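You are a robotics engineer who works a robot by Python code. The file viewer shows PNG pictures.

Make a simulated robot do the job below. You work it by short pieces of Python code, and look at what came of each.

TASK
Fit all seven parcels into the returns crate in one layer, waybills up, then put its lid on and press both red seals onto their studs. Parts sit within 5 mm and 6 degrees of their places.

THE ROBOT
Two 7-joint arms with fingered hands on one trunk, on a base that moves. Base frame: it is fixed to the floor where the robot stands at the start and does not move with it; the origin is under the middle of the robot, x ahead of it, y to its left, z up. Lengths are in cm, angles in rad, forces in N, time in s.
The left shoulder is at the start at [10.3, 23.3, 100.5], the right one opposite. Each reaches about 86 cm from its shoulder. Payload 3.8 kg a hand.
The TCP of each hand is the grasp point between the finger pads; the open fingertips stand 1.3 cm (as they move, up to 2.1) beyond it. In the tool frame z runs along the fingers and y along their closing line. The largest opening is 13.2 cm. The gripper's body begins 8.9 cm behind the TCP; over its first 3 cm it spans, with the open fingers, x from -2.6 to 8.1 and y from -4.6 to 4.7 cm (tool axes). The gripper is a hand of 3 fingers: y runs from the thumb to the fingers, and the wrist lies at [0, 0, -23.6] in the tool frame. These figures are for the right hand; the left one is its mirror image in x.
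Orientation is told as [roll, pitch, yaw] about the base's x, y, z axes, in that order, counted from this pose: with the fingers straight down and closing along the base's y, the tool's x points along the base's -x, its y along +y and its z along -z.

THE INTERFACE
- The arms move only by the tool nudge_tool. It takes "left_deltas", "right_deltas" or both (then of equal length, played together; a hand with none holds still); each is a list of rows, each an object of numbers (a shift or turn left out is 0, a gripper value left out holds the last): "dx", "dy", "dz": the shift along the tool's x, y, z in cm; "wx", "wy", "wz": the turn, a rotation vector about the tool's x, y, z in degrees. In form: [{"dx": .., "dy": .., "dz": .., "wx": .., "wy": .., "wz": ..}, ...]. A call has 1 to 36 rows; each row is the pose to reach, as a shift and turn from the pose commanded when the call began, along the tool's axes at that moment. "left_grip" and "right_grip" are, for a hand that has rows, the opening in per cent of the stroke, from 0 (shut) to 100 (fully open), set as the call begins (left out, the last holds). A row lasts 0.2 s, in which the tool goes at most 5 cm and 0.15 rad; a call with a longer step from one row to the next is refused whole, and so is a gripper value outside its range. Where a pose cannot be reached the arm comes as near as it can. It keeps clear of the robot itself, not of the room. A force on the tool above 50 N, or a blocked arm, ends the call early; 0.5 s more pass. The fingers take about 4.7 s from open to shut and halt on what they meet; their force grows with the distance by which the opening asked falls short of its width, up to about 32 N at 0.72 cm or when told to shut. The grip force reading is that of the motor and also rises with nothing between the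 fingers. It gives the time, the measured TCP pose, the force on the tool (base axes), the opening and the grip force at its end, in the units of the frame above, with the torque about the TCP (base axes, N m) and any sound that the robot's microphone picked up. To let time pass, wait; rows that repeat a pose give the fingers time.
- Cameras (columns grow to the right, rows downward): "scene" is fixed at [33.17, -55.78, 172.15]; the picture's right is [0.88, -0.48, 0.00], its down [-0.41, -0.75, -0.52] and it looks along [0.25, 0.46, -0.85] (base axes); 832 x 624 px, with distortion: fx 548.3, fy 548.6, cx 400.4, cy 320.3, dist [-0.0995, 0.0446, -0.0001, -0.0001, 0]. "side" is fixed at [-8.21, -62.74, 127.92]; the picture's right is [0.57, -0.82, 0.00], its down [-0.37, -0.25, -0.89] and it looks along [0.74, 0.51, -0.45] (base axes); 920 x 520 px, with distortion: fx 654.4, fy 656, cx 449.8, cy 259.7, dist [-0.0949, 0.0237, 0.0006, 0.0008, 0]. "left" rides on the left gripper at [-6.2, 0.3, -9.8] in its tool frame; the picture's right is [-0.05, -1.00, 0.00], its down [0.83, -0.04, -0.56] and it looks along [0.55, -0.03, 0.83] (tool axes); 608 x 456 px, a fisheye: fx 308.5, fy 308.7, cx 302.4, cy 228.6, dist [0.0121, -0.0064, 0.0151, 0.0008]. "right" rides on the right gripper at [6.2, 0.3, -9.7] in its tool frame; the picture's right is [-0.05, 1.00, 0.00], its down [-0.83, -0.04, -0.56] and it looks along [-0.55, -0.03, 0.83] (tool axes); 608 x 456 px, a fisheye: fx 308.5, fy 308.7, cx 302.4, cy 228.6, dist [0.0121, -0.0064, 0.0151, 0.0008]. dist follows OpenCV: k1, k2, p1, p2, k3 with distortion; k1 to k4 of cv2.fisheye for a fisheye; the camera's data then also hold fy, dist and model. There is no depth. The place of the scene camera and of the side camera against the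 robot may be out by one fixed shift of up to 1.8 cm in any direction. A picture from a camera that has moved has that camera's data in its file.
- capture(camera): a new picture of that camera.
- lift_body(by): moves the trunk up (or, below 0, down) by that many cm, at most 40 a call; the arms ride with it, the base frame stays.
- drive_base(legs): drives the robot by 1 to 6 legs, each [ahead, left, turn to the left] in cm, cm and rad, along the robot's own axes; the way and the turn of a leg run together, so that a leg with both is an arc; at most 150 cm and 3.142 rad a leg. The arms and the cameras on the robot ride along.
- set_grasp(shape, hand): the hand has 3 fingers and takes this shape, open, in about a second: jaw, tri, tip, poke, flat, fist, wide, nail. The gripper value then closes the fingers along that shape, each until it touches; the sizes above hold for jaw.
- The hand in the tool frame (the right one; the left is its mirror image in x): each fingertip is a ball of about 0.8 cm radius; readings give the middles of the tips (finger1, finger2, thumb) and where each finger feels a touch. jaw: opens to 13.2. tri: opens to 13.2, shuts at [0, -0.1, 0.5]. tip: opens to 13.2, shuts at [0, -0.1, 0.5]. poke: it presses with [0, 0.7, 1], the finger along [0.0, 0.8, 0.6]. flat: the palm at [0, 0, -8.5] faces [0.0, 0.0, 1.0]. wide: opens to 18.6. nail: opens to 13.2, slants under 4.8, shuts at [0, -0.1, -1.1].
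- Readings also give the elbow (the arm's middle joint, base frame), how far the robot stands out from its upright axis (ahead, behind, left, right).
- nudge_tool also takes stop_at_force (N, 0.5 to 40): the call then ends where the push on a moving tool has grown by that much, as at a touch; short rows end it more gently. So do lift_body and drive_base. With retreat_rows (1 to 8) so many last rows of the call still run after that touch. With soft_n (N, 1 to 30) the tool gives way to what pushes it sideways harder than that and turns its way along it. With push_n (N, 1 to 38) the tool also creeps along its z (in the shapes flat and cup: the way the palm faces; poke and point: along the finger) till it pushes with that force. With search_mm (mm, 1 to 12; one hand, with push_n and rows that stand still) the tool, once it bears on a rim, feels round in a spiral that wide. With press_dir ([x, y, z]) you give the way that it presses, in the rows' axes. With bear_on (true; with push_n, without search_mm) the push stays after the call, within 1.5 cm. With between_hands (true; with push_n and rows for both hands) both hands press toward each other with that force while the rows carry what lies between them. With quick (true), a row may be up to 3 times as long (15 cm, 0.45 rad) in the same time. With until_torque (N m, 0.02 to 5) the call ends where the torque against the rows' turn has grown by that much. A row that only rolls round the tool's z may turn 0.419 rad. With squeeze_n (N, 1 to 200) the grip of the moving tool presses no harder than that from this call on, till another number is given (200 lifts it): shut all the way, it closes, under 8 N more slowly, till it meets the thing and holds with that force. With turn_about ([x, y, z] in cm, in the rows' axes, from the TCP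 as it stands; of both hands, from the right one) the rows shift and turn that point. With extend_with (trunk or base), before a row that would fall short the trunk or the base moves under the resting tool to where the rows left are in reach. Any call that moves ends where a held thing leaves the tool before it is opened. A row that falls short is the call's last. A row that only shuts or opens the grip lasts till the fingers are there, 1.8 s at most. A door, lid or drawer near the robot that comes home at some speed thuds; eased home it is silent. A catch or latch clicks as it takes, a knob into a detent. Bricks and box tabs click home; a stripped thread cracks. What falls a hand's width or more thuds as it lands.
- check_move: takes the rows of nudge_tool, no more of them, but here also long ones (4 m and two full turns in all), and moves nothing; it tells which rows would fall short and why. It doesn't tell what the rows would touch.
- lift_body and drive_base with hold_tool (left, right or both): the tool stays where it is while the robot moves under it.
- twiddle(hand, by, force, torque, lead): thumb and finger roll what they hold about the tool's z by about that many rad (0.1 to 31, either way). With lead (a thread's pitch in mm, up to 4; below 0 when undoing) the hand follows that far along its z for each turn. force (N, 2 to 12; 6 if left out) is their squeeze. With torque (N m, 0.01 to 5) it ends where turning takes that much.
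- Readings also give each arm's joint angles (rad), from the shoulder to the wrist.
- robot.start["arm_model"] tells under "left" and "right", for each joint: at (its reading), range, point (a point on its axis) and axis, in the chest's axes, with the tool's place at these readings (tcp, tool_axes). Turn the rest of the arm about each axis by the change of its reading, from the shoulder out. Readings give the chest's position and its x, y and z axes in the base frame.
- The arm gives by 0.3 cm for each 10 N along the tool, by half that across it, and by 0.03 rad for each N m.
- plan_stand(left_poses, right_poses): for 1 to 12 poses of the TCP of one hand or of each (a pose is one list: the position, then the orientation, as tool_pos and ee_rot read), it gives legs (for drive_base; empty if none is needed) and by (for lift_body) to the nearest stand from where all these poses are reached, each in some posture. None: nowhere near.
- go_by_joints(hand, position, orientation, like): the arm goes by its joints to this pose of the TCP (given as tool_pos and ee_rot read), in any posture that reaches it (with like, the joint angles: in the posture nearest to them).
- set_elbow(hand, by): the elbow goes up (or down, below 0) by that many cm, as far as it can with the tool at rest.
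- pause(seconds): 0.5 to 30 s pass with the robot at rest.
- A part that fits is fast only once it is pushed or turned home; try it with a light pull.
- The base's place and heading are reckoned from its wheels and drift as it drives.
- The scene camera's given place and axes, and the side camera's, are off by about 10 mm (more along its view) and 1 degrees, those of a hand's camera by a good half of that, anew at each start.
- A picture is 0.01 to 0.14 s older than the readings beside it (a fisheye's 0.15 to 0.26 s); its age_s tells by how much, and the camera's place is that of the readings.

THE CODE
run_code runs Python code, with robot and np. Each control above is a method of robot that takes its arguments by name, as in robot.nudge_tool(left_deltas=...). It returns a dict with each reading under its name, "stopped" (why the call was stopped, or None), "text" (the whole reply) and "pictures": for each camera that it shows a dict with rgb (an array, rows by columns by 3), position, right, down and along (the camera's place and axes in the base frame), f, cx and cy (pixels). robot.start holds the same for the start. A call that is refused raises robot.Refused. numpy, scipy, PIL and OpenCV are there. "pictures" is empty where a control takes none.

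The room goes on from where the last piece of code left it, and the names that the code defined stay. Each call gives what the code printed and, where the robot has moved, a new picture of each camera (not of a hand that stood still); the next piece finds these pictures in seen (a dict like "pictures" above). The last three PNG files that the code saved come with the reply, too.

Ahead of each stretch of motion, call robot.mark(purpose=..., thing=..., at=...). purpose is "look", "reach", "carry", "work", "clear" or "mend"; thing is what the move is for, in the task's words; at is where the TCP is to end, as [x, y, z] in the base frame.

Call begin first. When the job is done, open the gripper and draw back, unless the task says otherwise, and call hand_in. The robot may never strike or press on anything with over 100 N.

Request:
begin()

```text
The code runs in /workdir/runs/start0.
time_s: 0.0
left_tool_pos: [43.28, 7.53, 100.11]
left_ee_rot: [-0.001, 0.001, 0.002]
left_ft_force: [0.2, -0.5, 0.8]
left_wrist_torque: [-0.01, -0.05, 0.04]
left_finger_gap: 13.2
left_finger_force: 0.0
left_shape: jaw
left_fingertips: [[-1.17, 7.41, 0.55], [1.21, 7.37, 0.54], [-0.02, -7.5, 0.36]]
left_joint angles: [2.358, 0.967, -0.991, 1.796, -1.134, 1.955, -0.072]
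left_elbow: [38.93, 34.66, 111.52]
right_tool_pos: [30.51, -21.3, 111.27]
right_ee_rot: [-0.001, -0.001, 0.0]
right_ft_force: [0.4, 1.0, 0.1]
right_wrist_torque: [0.0, 0.01, 0.02]
right_finger_gap: 13.2
right_finger_force: 0.1
right_shape: jaw
right_fingertips: [[1.24, 7.46, 0.51], [-1.24, 7.38, 0.51], [0.02, -7.51, 0.38]]
right_joint angles: [0.752, 2.56, 0.59, 1.817, -0.424, 1.812, 2.416]
right_elbow: [10.67, -41.81, 125.09]
trunk travel left (down, up): [-29.3, 18.8]
robot x, y, heading: [0.12, 0.36, 0.003]
stands out: [52.0, 29.1, 41.3, 49.6]
chest position: [5.7, 0.07, 99.55]
chest axes: [[0.8394, 0.0, -0.5435], [0.0, 1.0, 0.0], [0.5435, 0.0, 0.8394]]
at 0 s; pictures: scene, right, left, side
```

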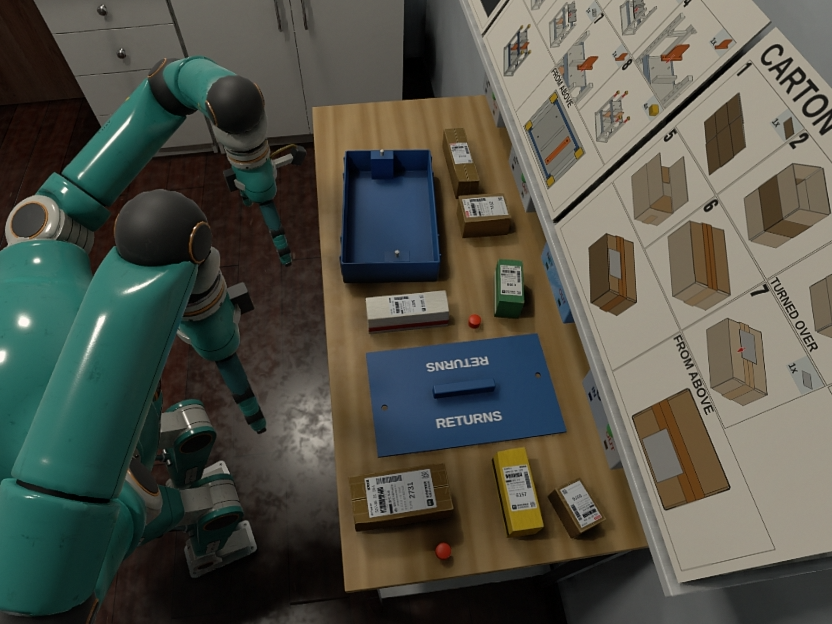

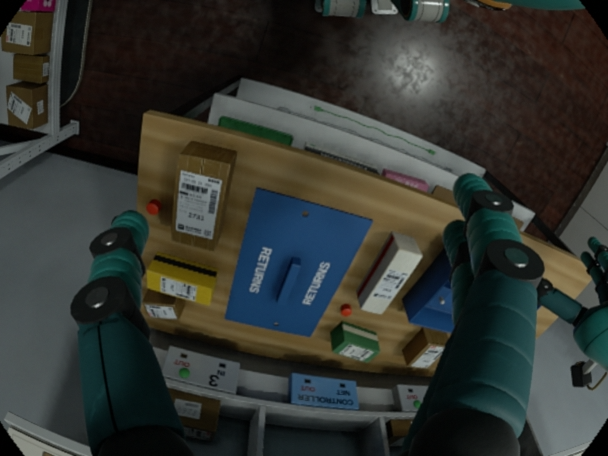

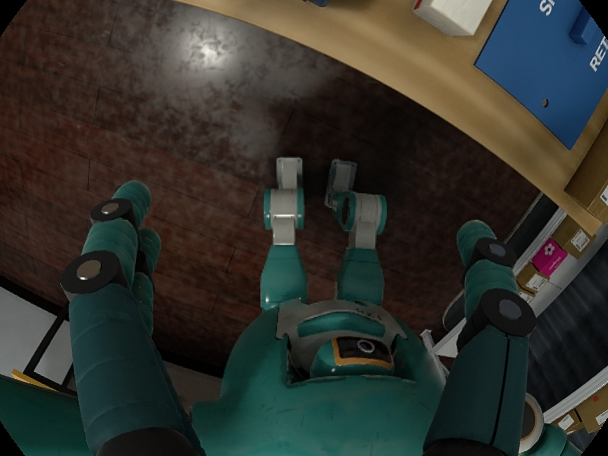

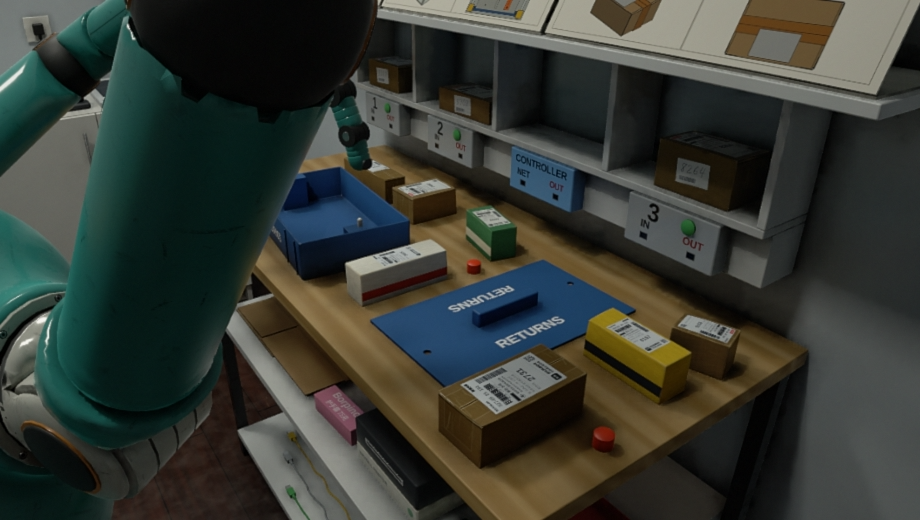

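```python
import cv2, os
from PIL import Image
print(robot.start.keys())
P0=robot.start['pictures']
for k,v in P0.items():
    print(k,{a:(b if a!='rgb' else b.shape) for a,b in v.items()})
print(robot.start['arm_model'])
print(os.listdir('.'))
def crop(p,x0,y0,x1,y1,s,name,gain=1.0,grid=True):
    im=p['rgb'] if isinstance(p,dict) else p
    c=im[y0:y1,x0:x1]
    c=cv2.resize(c,None,fx=s,fy=s,interpolation=cv2.INTER_CUBIC)
    c=np.clip(255*(c/255.)**(1/gain),0,255).astype(np.uint8).copy()
    if grid:
        st=10 if s>=5 else 20
        for x in range((x0+st-1)//st*st,x1,st):
            X=int((x-x0+0.5)*s); cv2.line(c,(X,0),(X,6),(255,255,0),1); cv2.putText(c,str(x),(X-12,18),0,0.35,(255,255,0),1)
        for y in range((y0+st-1)//st*st,y1,st):
            Y=int((y-y0+0.5)*s); cv2.line(c,(0,Y),(6,Y),(255,255,0),1); cv2.putText(c,str(y),(8,Y+4),0,0.35,(255,255,0),1)
    Image.fromarray(c).save(name)
crop(P0['scene'],320,110,540,350,5,'a.png',1.4)
crop(P0['scene'],335,320,625,580,4,'b.png',1.4)
crop(P0['side'],250,140,560,330,4,'c.png',1.5)
```

```text
dict_keys(['stopped', 'text', 'time_s', 'left_tool_pos', 'left_ee_rot', 'left_ft_force', 'left_wrist_torque', 'left_finger_gap', 'left_finger_force', 'left_shape', 'left_fingertips', 'left_joint angles', 'left_elbow', 'right_tool_pos', 'right_ee_rot', 'right_ft_force', 'right_wrist_torque', 'right_finger_gap', 'right_finger_force', 'right_shape', 'right_fingertips', 'right_joint angles', 'right_elbow', 'trunk travel left (down, up)', 'robot x, y, heading', 'stands out', 'chest position', 'chest axes', 'pictures', 'arm_model'])
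scene {'position': array([ 33.17, -55.78, 172.15]), 'right': array([ 0.8769, -0.4806,  0.    ]), 'down': array([-0.4102, -0.7484, -0.5212]), 'along': array([ 0.2505,  0.457 , -0.8535]), 'f': 548.3, 'cx': 400.4, 'cy': 320.3, 'fy': 548.6, 'dist': array([-0.0995,  0.0446, -0.0001, -0.0001,  0.    ]), 'model': 'radial', 'age_s': 0.096, 'rgb': (624, 832, 3)}
right {'position': array([ 24.18, -21.01, 121.02]), 'right': array([5.130e-02, 9.986e-01, 6.000e-04]), 'down': array([ 0.8308, -0.043 ,  0.5549]), 'along': array([ 0.5542, -0.0279, -0.8319]), 'f': 308.5, 'cx': 302.4, 'cy': 228.6, 'fy': 308.7, 'dist': array([ 0.0121, -0.0064,  0.0151,  0.0008]), 'model': 'fisheye', 'age_s': 0.186, 'rgb': (456, 608, 3)}
left {'position': array([ 49.53,   7.96, 109.65]), 'right': array([ 0.0538, -0.9986,  0.0014]), 'down': array([-0.8308, -0.044 ,  0.5549]), 'along': array([-0.554 , -0.0309, -0.8319]), 'f': 308.5, 'cx': 302.4, 'cy': 228.6, 'fy': 308.7, 'dist': array([ 0.0121, -0.0064,  0.0151,  0.0008]), 'model': 'fisheye', 'age_s': 0.227, 'rgb': (456, 608, 3)}
side {'position': array([ -8.21, -62.74, 127.92]), 'right': array([ 0.5665, -0.8241,  0.    ]), 'down': array([-0.3691, -0.2537, -0.8941]), 'along': array([ 0.7368,  0.5065, -0.4479]), 'f': 654.4, 'cx': 449.8, 'cy': 259.7, 'fy': 656.0, 'dist': array([-0.0949,  0.0237,  0.0006,  0.0008,  0.    ]), 'model': 'radial', 'age_s': 0.07, 'rgb': (520, 920, 3)}
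{'left': {'at': [2.35829, 0.96621, -0.99082, 1.79664, -1.13359, 1.95407, -0.07121], 'range': [[-1.15192, 2.96706], [-0.40143, 2.56563], [-2.56563, 2.56563], [0.03491, 2.51327], [-2.86234, 2.86234], [-2.00713, 2.00713], [-3.00197, 3.00197]], 'point': [[2.0, 17.39, 0.0], [3.44, 23.26, 3.33], [8.81, 27.38, 10.24], [21.26, 34.47, 27.93], [21.44, 26.33, 33.68], [18.46, 7.62, 40.8], [21.45, 7.62, 36.18]], 'axis': [[0.0, -0.9553, -0.2955], [-0.7086, -0.2085, 0.6741], [-0.5548, -0.4258, -0.7148], [0.8317, -0.308, -0.462], [0.1471, 0.9245, -0.3516], [0.8372, 0.073, 0.542], [-0.5435, 0.0012, 0.8394]], 'slides': [False, False, False, False, False, False, False], 'tcp': [31.31, 7.59, 20.96], 'tool_axes': [[-0.8394, -0.0019, -0.5435], [-0.0009, 1.0, -0.002], [0.5435, -0.0012, -0.8394]]}, 'right': {'at': [0.75171, 2.55987, 0.58905, 1.81671, -0.42429, 1.81235, 2.41554], 'range': [[-1.15192, 2.96706], [-0.40143, 2.56563], [-2.56563, 2.56563], [0.03491, 2.51327], [-2.86234, 2.86234], [-2.00713, 2.00713], [-3.00197, 3.00197]], 'point': [[2.0, -17.39, 0.0], [3.39, -24.13, 0.53], [-0.81, -29.93, 7.02], [-9.68, -41.71, 24.37], [-6.78, -36.08, 32.08], [1.53, -21.39, 43.24], [4.52, -21.39, 38.62]], 'axis': [[0.0, -0.9553, 0.2955], [-0.7305, -0.2018, -0.6524], [-0.4342, -0.6001, 0.6719], [-0.8441, 0.5315, -0.0708], [0.4108, 0.726, 0.5515], [-0.6275, 0.664, -0.4066], [0.5439, 0.0001, -0.8391]], 'slides': [False, False, False, False, False, False, False], 'tcp': [14.39, -21.39, 23.41], 'tool_axes': [[-0.8391, 0.0001, -0.5439], [0.0, 1.0, 0.0001], [0.5439, 0.0001, -0.8391]]}}
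['now.json', '.link', '.new', '.mark', '.shown', 'printed.txt', 'pics']
at 0 s; pictures: a.png, b.png, c.png
```

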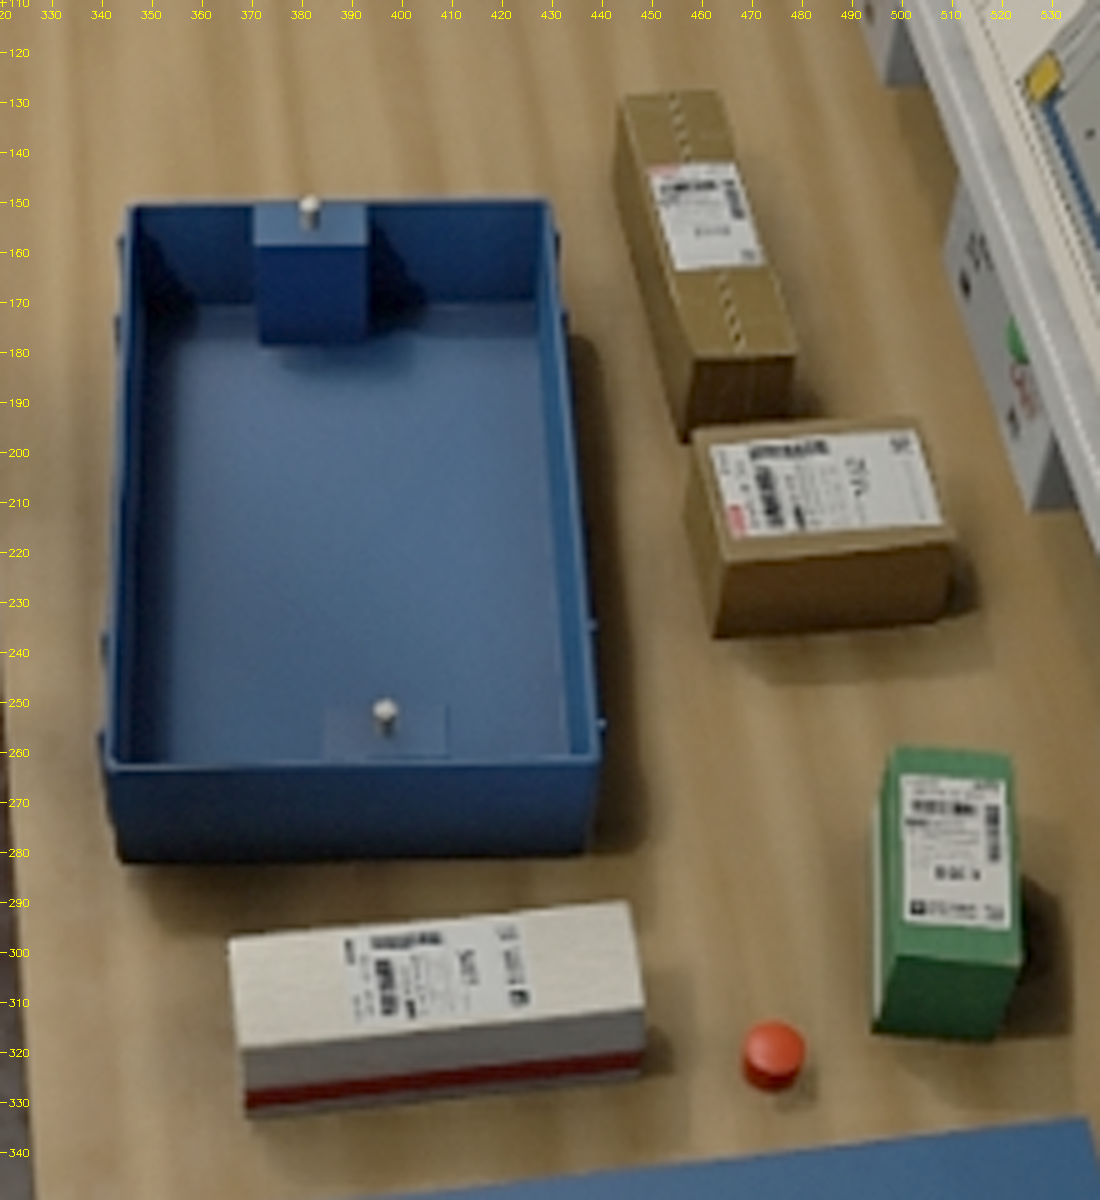

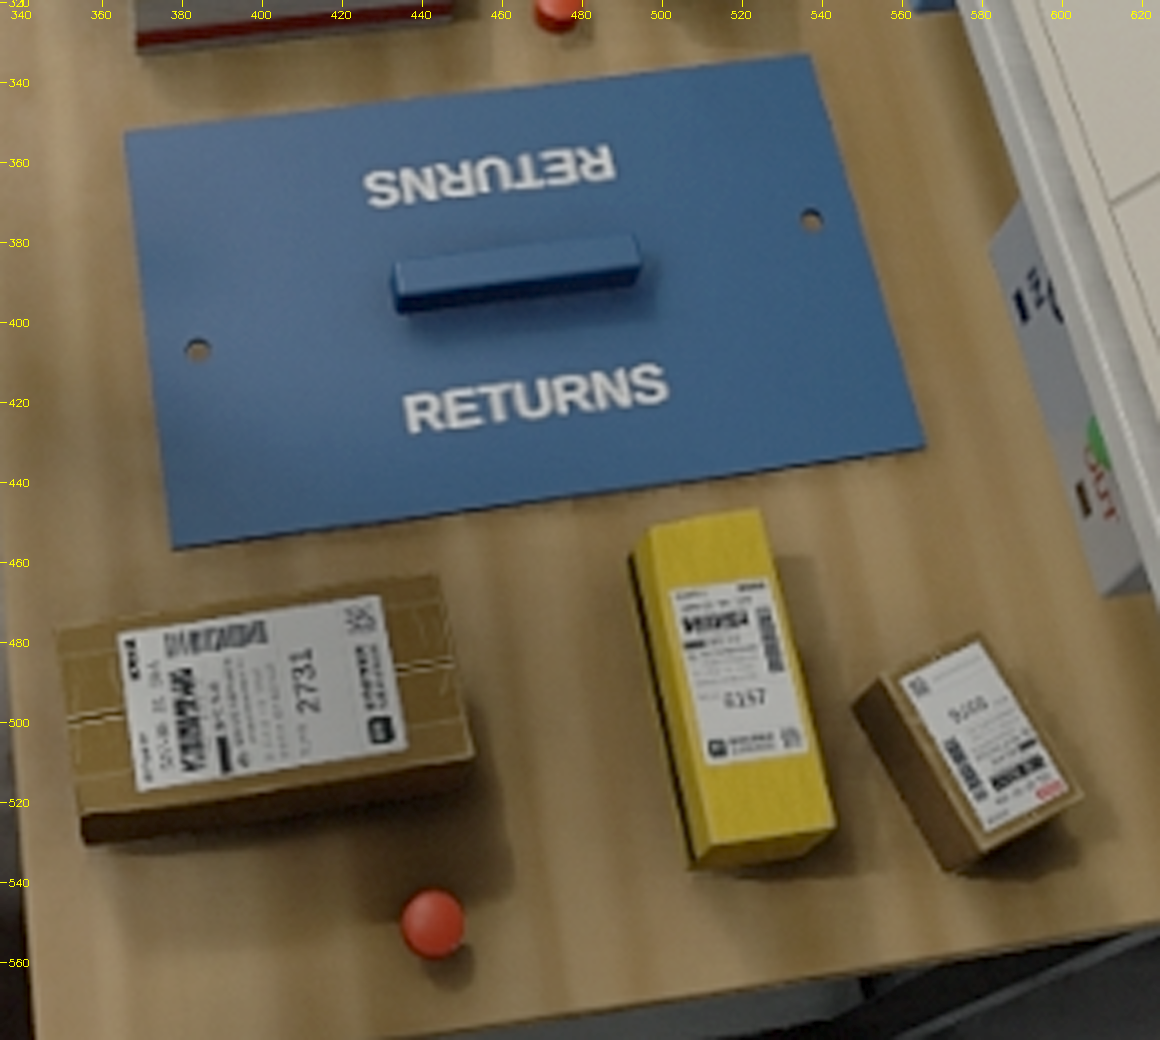

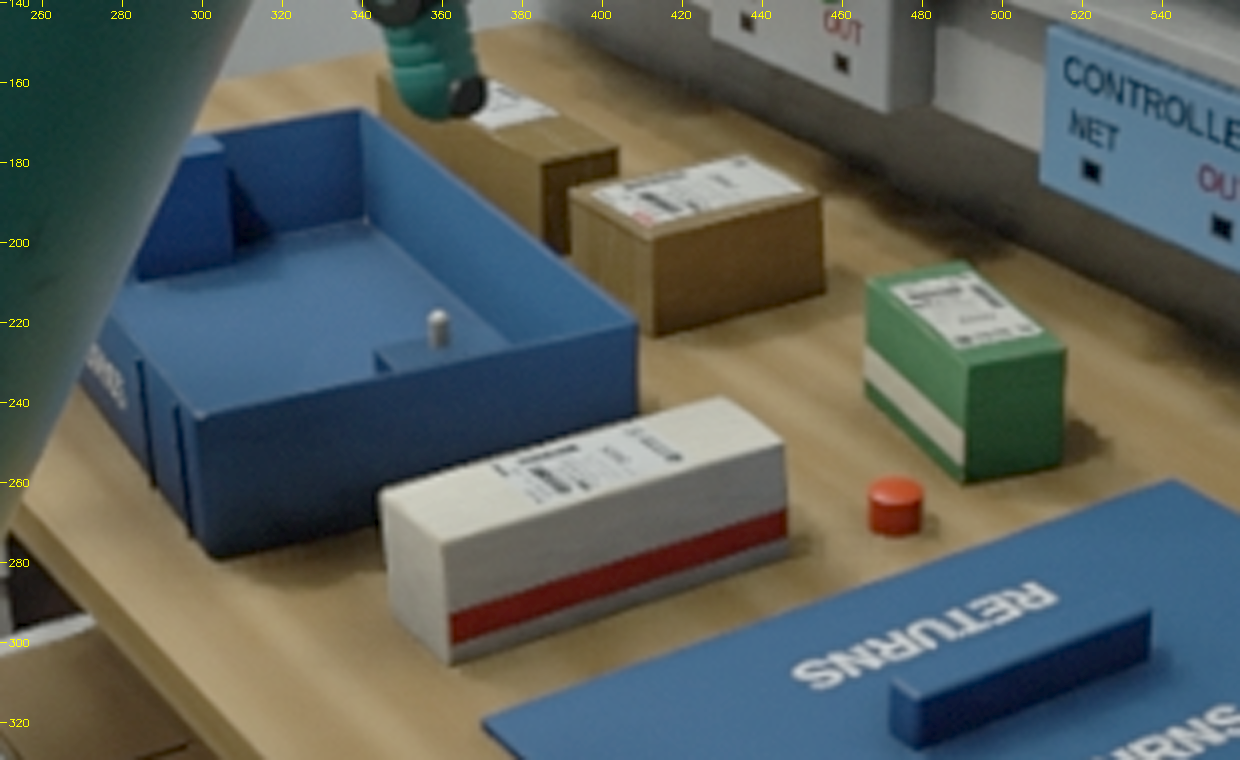

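```python
def avgcap(cam,n=6):
    ps=[robot.capture(camera=cam)['pictures'][cam] for i in range(n)]
    p=dict(ps[-1]); p['rgb']=np.mean([q['rgb'].astype(np.float32) for q in ps],0).round().astype(np.uint8)
    return p
r=robot.capture(camera='scene'); print(r['text'])
print(np.abs(r['pictures']['scene']['rgb'].astype(float)-P0['scene']['rgb']).mean())
A0={c:avgcap(c) for c in ['scene','side','right','left']}
crop(A0['side'],360,245,760,480,3,'a.png',1.5)
crop(A0['right'],130,100,400,350,4,'b.png',1.5)
crop(A0['right'],320,190,600,400,4,'c.png',1.5)
```

```text
taken
0.800216243425378
at 0 s; pictures: a.png, b.png, c.png
```

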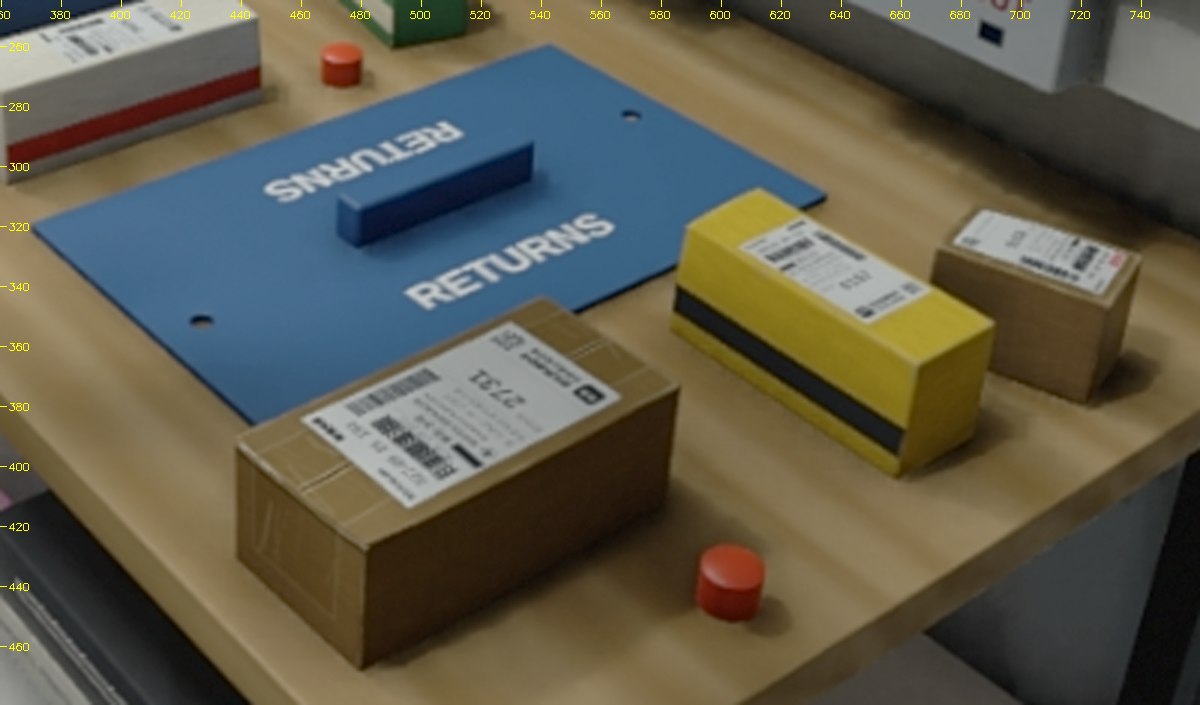

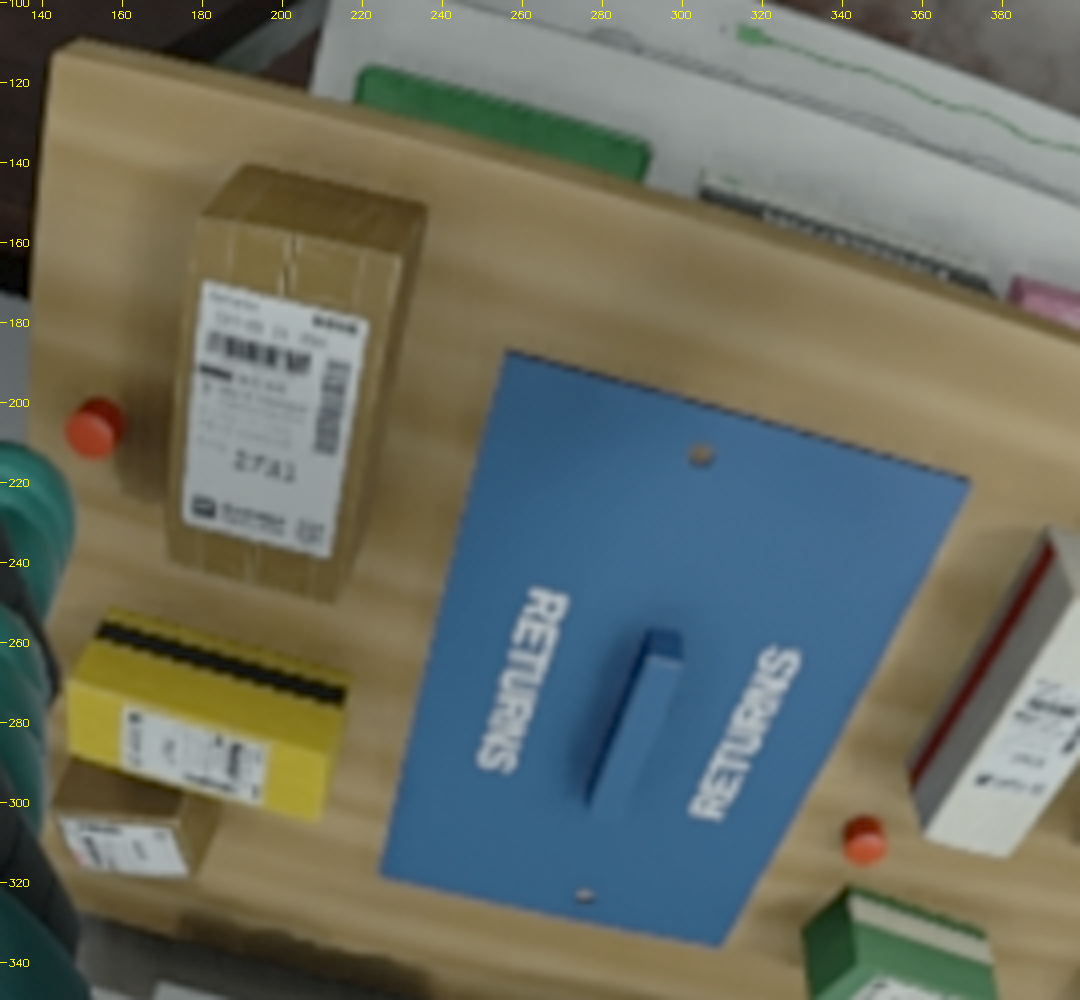

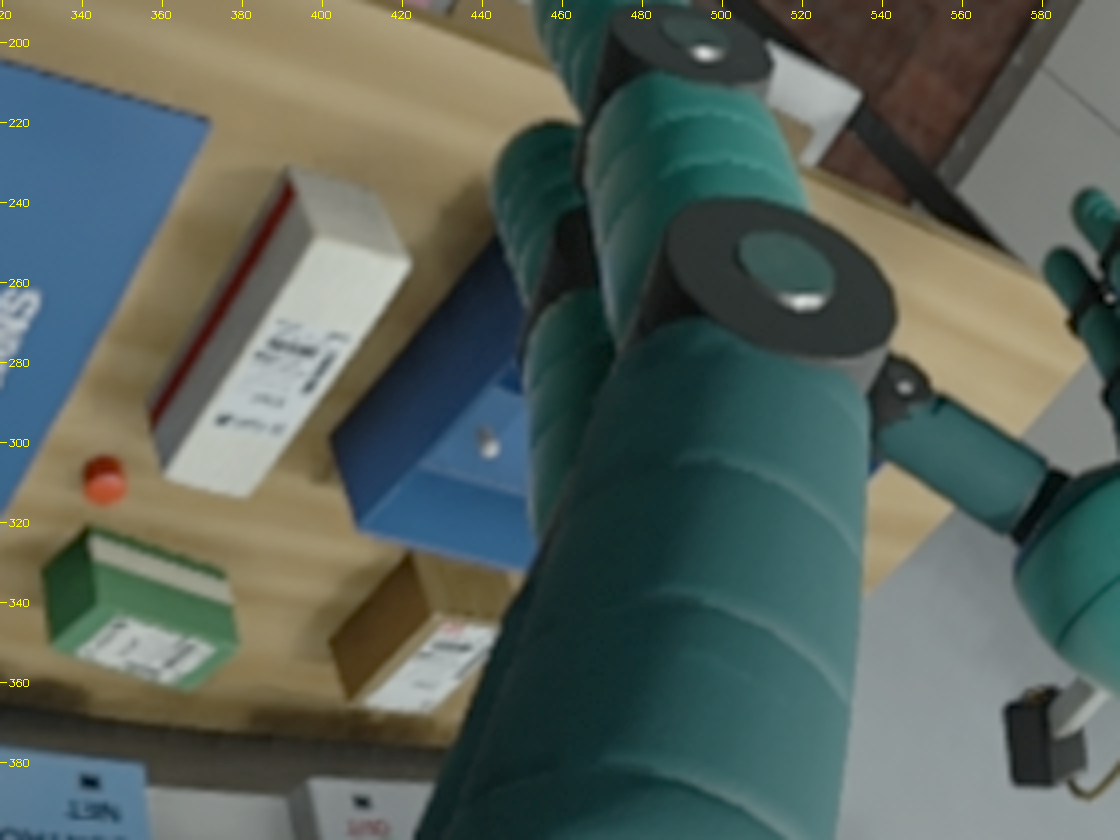

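```python
from scipy.spatial.transform import Rotation as Rot
from scipy.optimize import least_squares
np.set_printoptions(precision=3,suppress=True,linewidth=160)
def camRt(p,d=None):
    R=np.array([p['right'],p['down'],p['along']],float).T
    U,_,V=np.linalg.svd(R); R=U@V
    t=np.array(p['position'],float)
    if d is not None:
        t=t+R@d[:3]; R=R@Rot.from_rotvec(d[3:6]).as_matrix()
    return R,t
def proj(p,X,d=None):
    R,t=camRt(p,d)
    Y=(np.atleast_2d(X)-t)@R
    k=p['dist']
    if p['model']=='fisheye':
        r=np.hypot(Y[:,0],Y[:,1])+1e-12; th=np.arctan2(r,Y[:,2])
        td=th*(1+k[0]*th**2+k[1]*th**4+k[2]*th**6+k[3]*th**8)
        x=Y[:,0]/r*td; y=Y[:,1]/r*td
    else:
        a=Y[:,0]/Y[:,2]; b=Y[:,1]/Y[:,2]; r2=a*a+b*b
        f=1+k[0]*r2+k[1]*r2**2+k[4]*r2**3
        x=a*f+2*k[2]*a*b+k[3]*(r2+2*a*a); y=b*f+k[2]*(r2+2*b*b)+2*k[3]*a*b
    return np.stack([p['f']*x+p['cx'],p['fy']*y+p['cy']],1)
def ray(p,uv,d=None):
    R,t=camRt(p,d)
    K=np.array([[p['f'],0,p['cx']],[0,p['fy'],p['cy']],[0,0,1.]])
    uv=np.array(uv,float).reshape(-1,1,2)
    if p['model']=='fisheye':
        x=(uv[:,0,0]-p['cx'])/p['f']; y=(uv[:,0,1]-p['cy'])/p['fy']; td=np.hypot(x,y)+1e-12; th=td.copy(); k=p['dist']
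        for i in range(20): th=td/(1+k[0]*th**2+k[1]*th**4+k[2]*th**6+k[3]*th**8)
        v=np.stack([x/td*np.sin(th),y/td*np.sin(th),np.cos(th)],1)
    else:
        n=cv2.undistortPoints(uv,K,np.array(p['dist'])).reshape(-1,2)
        v=np.c_[n,np.ones(len(n))]; v/=np.linalg.norm(v,axis=1)[:,None]
    return t,v@R.T
def onz(p,uv,z,d=None):
    t,v=ray(p,uv,d); return t+v*((z-t[2])/v[:,2])[:,None]
def tri(obs):
    A=np.zeros((3,3));b=np.zeros(3);L=[]
    for p,uv,d in obs:
        t,v=ray(p,uv,d); v=v[0]; M=np.eye(3)-np.outer(v,v); A+=M; b+=M@t; L.append((M,t))
    X=np.linalg.solve(A,b); return X,[round(float(np.linalg.norm(M@(X-t))),2) for M,t in L]
def cv(x0,y0,s): return lambda X,Y:(x0+X/s-0.5,y0+Y/s-0.5)
sa=cv(320,110,5); sb=cv(335,320,4); dc=cv(250,140,4); da=cv(360,245,3); rb=cv(130,100,4); rc=cv(320,190,4)
# corner code: (su,sv,top) su=+1 right (to wall), sv=+1 far
O=[]
def add(o,cam,f,L):
    for c,xy in L: O.append((o,cam,c,f(*xy)))
FL,FR,NR,NL=(-1,1,1),(1,1,1),(1,-1,1),(-1,-1,1); fl,fr,nr,nl=(-1,1,0),(1,1,0),(1,-1,0),(-1,-1,0)
add('crate','scene',sa,[(NL,(107,768)),(NR,(599,761)),(FR,(551,200)),(FL,(127,205)),(nl,(120,862)),(nr,(590,853))])
add('white','scene',sa,[(FL,(229,940)),(FR,(627,902)),(NR,(645,1007)),(NL,(240,1047)),(nl,(247,1120)),(nr,(640,1075))])
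add('green','scene',sa,[(FL,(893,747)),(FR,(1011,755)),(NR,(1023,965)),(NL,(895,953)),(nl,(873,1032)),(nr,(995,1040))])
add('med','scene',sa,[(FL,(692,429)),(FR,(918,420)),(NR,(957,541)),(NL,(727,560)),(nl,(714,637)),(nr,(942,620))])
add('long','scene',sa,[(FL,(620,95)),(FR,(717,90)),(NR,(796,354)),(NL,(695,356)),(nl,(682,441))])
add('lid','scene',sb,[(FL,(124,131)),(FR,(809,54)),(NR,(926,445)),(NL,(172,548))])
add('big','scene',sb,[(FL,(55,628)),(FR,(437,575)),(NR,(473,756)),(NL,(81,813)),(nl,(85,845))])
add('yellow','scene',sb,[(FL,(650,526)),(FR,(759,509)),(NR,(835,826)),(NL,(712,847)),(nl,(692,870))])
add('small','scene',sb,[(FL,(887,674)),(FR,(979,632)),(NR,(1083,795)),(NL,(985,848)),(fl,(852,708)),(nl,(950,872))])
add('crate','side',dc,[(NL,(197,417)),(NR,(637,320)),(FR,(360,109)),(nl,(212,560))])
add('white','side',dc,[(FL,(381,492)),(FR,(722,396)),(NR,(785,442)),(NL,(443,543)),(nl,(451,664)),(nr,(789,553))])
add('green','side',dc,[(FL,(866,278)),(FR,(964,261)),(NR,(1066,346)),(NL,(968,365)),(nl,(965,483)),(nr,(1061,463))])
add('med','side',dc,[(FL,(569,188)),(FR,(745,153)),(NR,(822,195)),(NL,(650,237)),(nl,(654,335)),(nr,(825,291))])
add('long','side',dc,[(NL,(543,163)),(NR,(618,148))])
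add('lid','side',da,[(FL,(32,227)),(FR,(549,43)),(NR,(827,195))])
add('big','side',da,[(FL,(236,436)),(FR,(541,296)),(NR,(680,385)),(NL,(367,548)),(nl,(362,668)),(nr,(665,505)),(fl,(238,558))])
add('yellow','side',da,[(FL,(688,226)),(FR,(757,188)),(NR,(994,322)),(NL,(919,364)),(nl,(900,476)),(nr,(973,432)),(fl,(671,328))])
add('small','side',da,[(FL,(934,249)),(FR,(978,206)),(NR,(1141,255)),(NL,(1106,305)),(nl,(1087,402))])
add('lid','right',rb,[(NL,(506,351)),(FL,(971,481)),(FR,(720,947)),(NR,(380,876))])
add('big','right',rb,[(NL,(200,215)),(FL,(403,256)),(FR,(333,604)),(NR,(166,562)),(nl,(246,165)),(fl,(428,205))])
add('yellow','right',rb,[(NL,(68,682)),(FL,(330,762)),(FR,(319,821)),(NR,(70,755)),(nl,(108,608)),(fl,(349,675))])
add('white','right',rc,[(NL,(311,236)),(FL,(412,262)),(FR,(247,497)),(NR,(164,479)),(nl,(287,168))])
add('crate','right',rc,[(NR,(357,528)),(nr,(330,438))])
names=['crate','lid','white','green','med','long','big','yellow','small']
for o in names:
    for c in [FL,FR,NR,NL,nl,nr]:
        ob=[(A0[cam],uv,None) for oo,cam,cc,uv in O if oo==o and cc==c]
        if len(ob)>1: print(o,c,*tri(ob))
```

```text
crate (1, 1, 1) [87.814 30.765 83.445] [0.76, 0.76]
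crate (1, -1, 1) [71.174 -1.434 85.118] [0.88, 1.28, 1.38]
crate (-1, -1, 1) [54.844  9.161 84.193] [0.26, 0.26]
crate (-1, -1, 0) [54.741  9.069 77.885] [0.29, 0.29]
crate (1, -1, 0) [71.86  -1.718 78.486] [0.89, 0.89]
lid (-1, 1, 1) [50.458 -9.978 79.652] [0.79, 0.98, 1.12]
lid (1, 1, 1) [ 81.561 -21.392  79.266] [0.93, 1.32, 0.99]
lid (1, -1, 1) [ 74.683 -39.931  79.122] [0.87, 1.15, 0.49]
lid (-1, -1, 1) [ 43.51  -28.771  80.592] [0.01, 0.01]
white (-1, 1, 1) [54.853 -1.767 84.275] [0.88, 1.07, 1.35]
white (1, 1, 1) [69.061 -7.209 84.119] [0.86, 1.18, 1.24]
white (1, -1, 1) [ 67.233 -11.496  84.049] [0.79, 1.14, 1.08]
white (-1, -1, 1) [52.941 -6.479 84.537] [0.94, 1.05, 1.33]
white (-1, -1, 0) [52.932 -6.479 79.59 ] [0.72, 1.07, 1.14]
white (1, -1, 0) [ 68.431 -10.148  77.926] [0.59, 0.59]
green (-1, 1, 1) [83.641 -4.074 83.263] [0.81, 0.81]
green (1, 1, 1) [87.62  -6.803 83.399] [0.82, 0.82]
green (1, -1, 1) [ 82.05  -15.339  83.317] [0.9, 0.9]
green (-1, -1, 1) [ 78.031 -12.674  83.29 ] [0.68, 0.68]
green (-1, -1, 0) [ 77.769 -12.882  77.971] [0.7, 0.7]
green (1, -1, 0) [ 81.924 -15.398  77.895] [0.87, 0.87]
med (-1, 1, 1) [86.199 15.33  82.734] [0.68, 0.68]
med (1, 1, 1) [95.535 11.161 82.64 ] [0.79, 0.79]
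med (1, -1, 1) [92.933  4.508 82.532] [0.89, 0.89]
med (-1, -1, 1) [83.465  8.136 82.599] [0.71, 0.71]
med (-1, -1, 0) [83.294  7.975 77.679] [0.67, 0.67]
med (1, -1, 0) [92.972  4.3   77.461] [0.91, 0.91]
long (1, -1, 1) [93.165 17.563 82.311] [0.81, 0.81]
long (-1, -1, 1) [88.979 19.377 82.415] [0.63, 0.63]
big (-1, 1, 1) [ 37.37  -30.573  84.858] [0.13, 0.6, 0.53]
big (1, 1, 1) [ 51.49  -35.722  84.749] [0.63, 0.93, 0.38]
big (1, -1, 1) [ 49.305 -42.482  84.507] [0.57, 0.76, 0.26]
big (-1, -1, 1) [ 35.242 -37.356  84.572] [0.29, 0.58, 0.62]
big (-1, -1, 0) [ 35.036 -37.473  79.483] [0.39, 0.62, 0.75]
yellow (-1, 1, 1) [ 60.38  -38.109  84.28 ] [0.62, 0.93, 0.38]
yellow (1, 1, 1) [ 64.549 -39.632  84.361] [0.82, 1.02, 0.42]
yellow (1, -1, 1) [ 60.178 -51.323  84.329] [0.9, 1.0, 0.15]
yellow (-1, -1, 1) [ 55.643 -49.65   84.356] [0.84, 0.89, 0.15]
yellow (-1, -1, 0) [ 55.726 -49.734  79.023] [0.8, 0.91, 0.16]
small (-1, 1, 1) [ 65.993 -47.27   83.011] [1.03, 1.03]
small (1, 1, 1) [ 70.311 -47.819  83.179] [0.99, 0.99]
small (1, -1, 1) [ 69.828 -55.056  83.457] [1.08, 1.08]
small (-1, -1, 1) [ 65.173 -54.717  83.407] [1.08, 1.08]
small (-1, -1, 0) [ 65.056 -54.82   78.673] [1.02, 1.02]
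at 0 s; pictures: none, as the robot has not moved
```

```python
def corner(b,c,zt):
    x,y,a,U,V,H=b
    u=np.array([np.cos(a),np.sin(a)]); v=np.array([-u[1],u[0]])
    q=np.array([x,y])+u*c[0]*U/2+v*c[1]*V/2
    return np.array([q[0],q[1],zt+H*c[2]])
init={'crate':[71,20,-0.5,20,33,6],'lid':[62,-25,-.35,33,20,.3],'white':[61,-7,-.35,15,5,5],'green':[83,-10,-.5,5,10,5],'med':[89,10,-.35,10,7.5,5],'long':[94,28,-.35,5,20,5],'big':[43,-36,-.35,15,7.5,5],'yellow':[60,-45,-.35,5,12.5,5],'small':[68,-51,-.1,5,7.5,5]}
cams=['scene','side','right']
def unpack(x):
    zt=x[0]; B={n:x[1+6*i:7+6*i] for i,n in enumerate(names)}; k=1+6*len(names)
    D={c:x[k+6*i:k+6+6*i] for i,c in enumerate(cams)}; return zt,B,D
def res(x):
    zt,B,D=unpack(x); r=[]
    for o,cam,c,uv in O: r+=list((proj(A0[cam],corner(B[o],c,zt),D[cam])[0]-uv)/0.5)
    for c in cams:
        s=0.5 if c=='right' else 1
        r+=list(D[c][:3]/(np.array([1,1,1.3])*s*(0.7 if c=='right' else 1)))+list(D[c][3:]/(0.012*s))
    r.append((B['lid'][5]-0.3)/0.1)
    return np.array(r)
x0=np.r_[78,np.concatenate([init[n] for n in names]),np.zeros(18)]
s=least_squares(res,x0,loss='soft_l1'); zt,B,D=unpack(s.x)
print(zt,np.sqrt(np.mean(s.fun[:2*len(O)]**2))*.5)
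for n in names: print(n,B[n])
for c in cams: print(c,D[c])
crop(A0['scene'],210,130,320,280,6,'a.png',1.8)
crop(A0['scene'],190,320,300,450,6,'b.png',1.8)
crop(A0['left'],290,0,608,240,4,'c.png',1.5)
```

```text
77.12345603407867 0.48555947682466527
crate [71.483 17.365 -0.464 19.345 32.406  6.348]
lid [ 64.292 -25.311  -0.359  33.659  20.277   0.212]
white [62.808 -6.676 -0.37  15.406  4.857  5.161]
green [ 83.283 -11.453  -0.576   4.797  10.059   5.564]
med [89.692  7.551 -0.381 10.057  7.501  5.056]
long [94.04  24.271 -0.362  4.635 18.163  5.027]
big [ 44.715 -37.26   -0.344  15.329   7.4     5.585]
yellow [ 61.696 -45.569  -0.364   4.737  12.714   5.513]
small [ 68.971 -52.377  -0.064   4.623   7.33    4.912]
scene [ 0.448  1.222  2.594  0.002  0.007 -0.01 ]
side [ 0.936  0.622 -0.358 -0.003  0.013  0.003]
right [ 0.17   0.062 -0.34   0.002  0.007  0.003]
at 0 s; pictures: a.png, b.png, c.png
```

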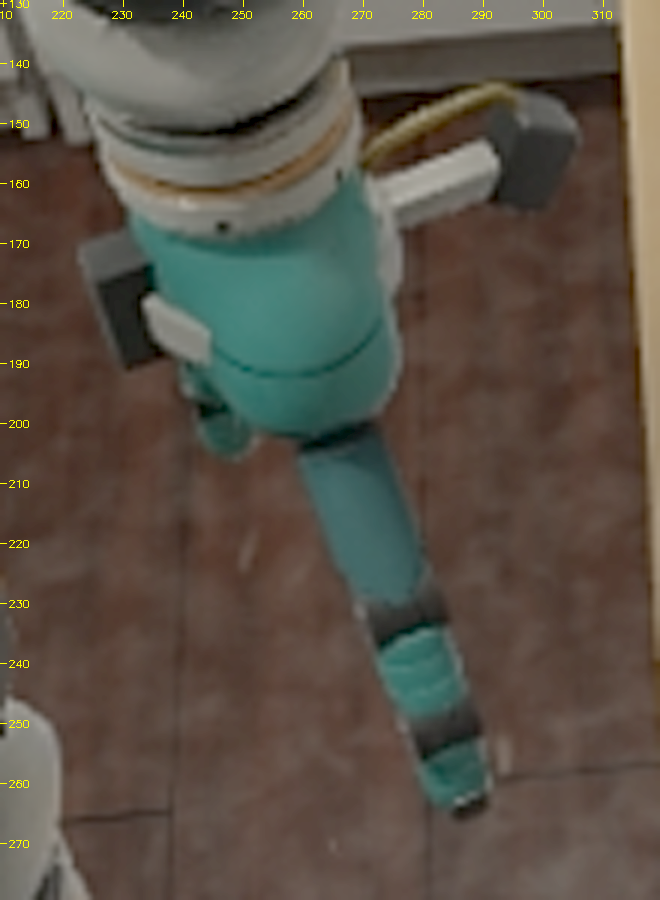

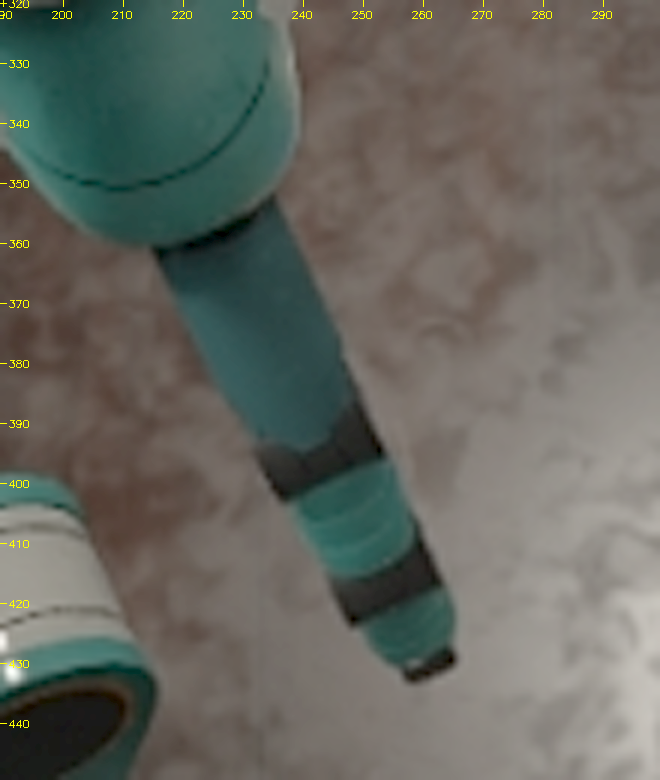

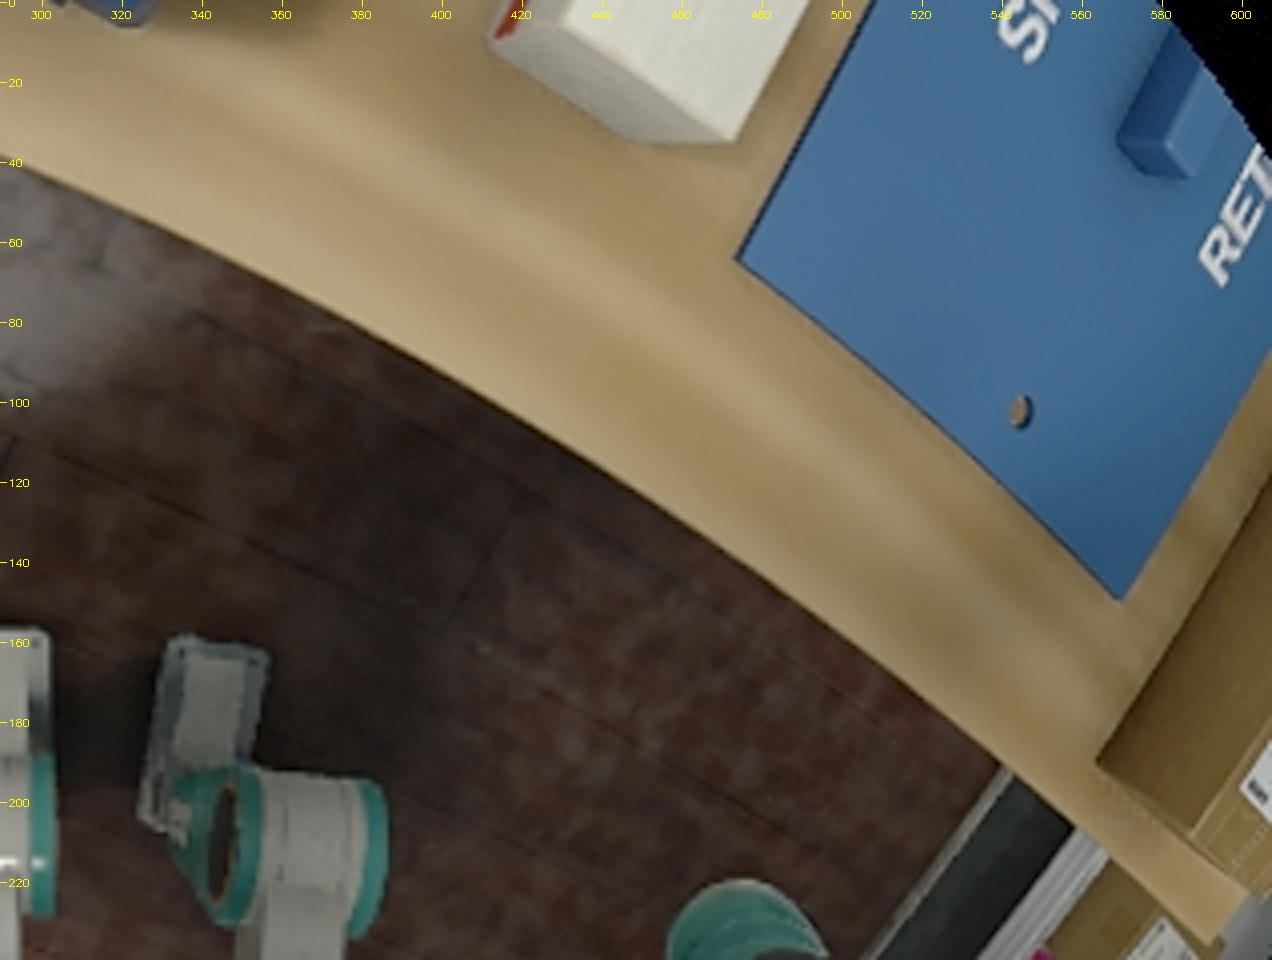

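```python
pcs={'white':(6,2),'green':(4,2),'med':(4,3),'long':(7,2),'big':(6,3),'yellow':(5,2),'small':(3,2)}
G=np.full((12,7),'.'); G[0,3:5]='#'; G[11,2:4]='#'
sols=[]
def solve(G,rem,pl):
    if not rem: sols.append((G.copy(),dict(pl))); return
    r,c=np.argwhere(G=='.')[0]
    for n in rem:
        for w,h in {pcs[n],pcs[n][::-1]}:
            if c+w<=7 and r+h<=12 and (G[r:r+h,c:c+w]=='.').all():
                G[r:r+h,c:c+w]=n[0].upper(); pl[n]=(int(c),int(r),w,h)
                solve(G,[m for m in rem if m!=n],pl); G[r:r+h,c:c+w]='.'; del pl[n]
solve(G,list(pcs),{})
print(len(sols))
for r in range(11,-1,-1): print('   '.join(''.join(g[r]) for g,_ in sols))
def toB(b,X):
    a=b[2]; X=np.atleast_2d(X); d=X[:,:2]-b[:2]
    return np.c_[d@[np.cos(a),np.sin(a)],d@[-np.sin(a),np.cos(a)],X[:,2]]
zr=zt+B['crate'][5]
print('blocks',toB(B['crate'],onz(A0['scene'],[sa(255,246),sa(367,245),sa(326,706),sa(446,704)],zr,D['scene'])))
print('stud',toB(B['crate'],tri([(A0['scene'],sa(385,709),D['scene']),(A0['side'],dc(439,314),D['side']),(A0['right'],rc(489,449),D['right'])])[0]))
print('holes',toB(B['lid'],onz(A0['scene'],[sb(198,349),sb(811,219)],zt+.25,D['scene'])))
T=onz(A0['scene'],[(313,107),(345,591),(648,547),(485,96)],zt,D['scene']); print('table',T)
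d=T[0]-T[1]; ta=np.arctan2(d[1],d[0])-np.pi/2; print(ta); TB=np.array([0,0,ta]); print(toB(TB,T))
for n in names: print(n,toB(TB,np.r_[B[n][:2],0])[0],B[n][2]-ta)
crop(A0['side'],340,0,920,330,2,'a.png',1.5)
crop(A0['scene'],440,0,832,624,2,'b.png',1.5)
```

```text
2
WW##BBB   GG##MMM
WWYYBBB   GGSSMMM
WWYYBBB   GGSSMMM
WWYYBBB   GGSSMMM
WWYYBBB   LLLLLLL
WWYYBBB   LLLLLLL
LLLLLLL   BBBYYWW
LLLLLLL   BBBYYWW
MMMSSGG   BBBYYWW
MMMSSGG   BBBYYWW
MMMSSGG   BBBYYWW
MMM##GG   BBB##WW
blocks [[ -3.819  13.35   83.472]
 [  1.251  13.305  83.472]
 [ -1.03  -13.335  83.472]
 [  3.76  -13.344  83.472]]
stud [[  1.275 -14.86   85.083]]
holes [[-14.639  -1.171  77.373]
 [ 14.574   1.435  77.373]]
table [[ 72.583  62.417  77.123]
 [ 30.726 -45.471  77.123]
 [ 76.471 -63.345  77.123]
 [115.571  45.297  77.123]]
-0.3700917485751394
[[ 45.092  84.445  77.123]
 [ 45.092 -31.279  77.123]
 [ 94.206 -31.396  77.123]
 [ 91.362  84.032  77.123]]
crate [60.363 42.045  0.   ] -0.09421200808955171
lid [69.094 -0.343  0.   ] 0.010635997431172994
white [60.971 16.493  0.   ] -0.00019758655572765793
green [81.787 19.446  0.   ] -0.20545993205582513
med [80.888 39.481  0.   ] -0.010694876152678112
long [78.894 56.642  0.   ] 0.008455674637807165
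big [ 55.165 -18.564   0.   ] 0.026063231200967096
yellow [ 74.001 -20.168   0.   ] 0.005981962395875229
small [ 83.246 -23.884   0.   ] 0.30638342350532877
at 0 s; pictures: a.png, b.png
```

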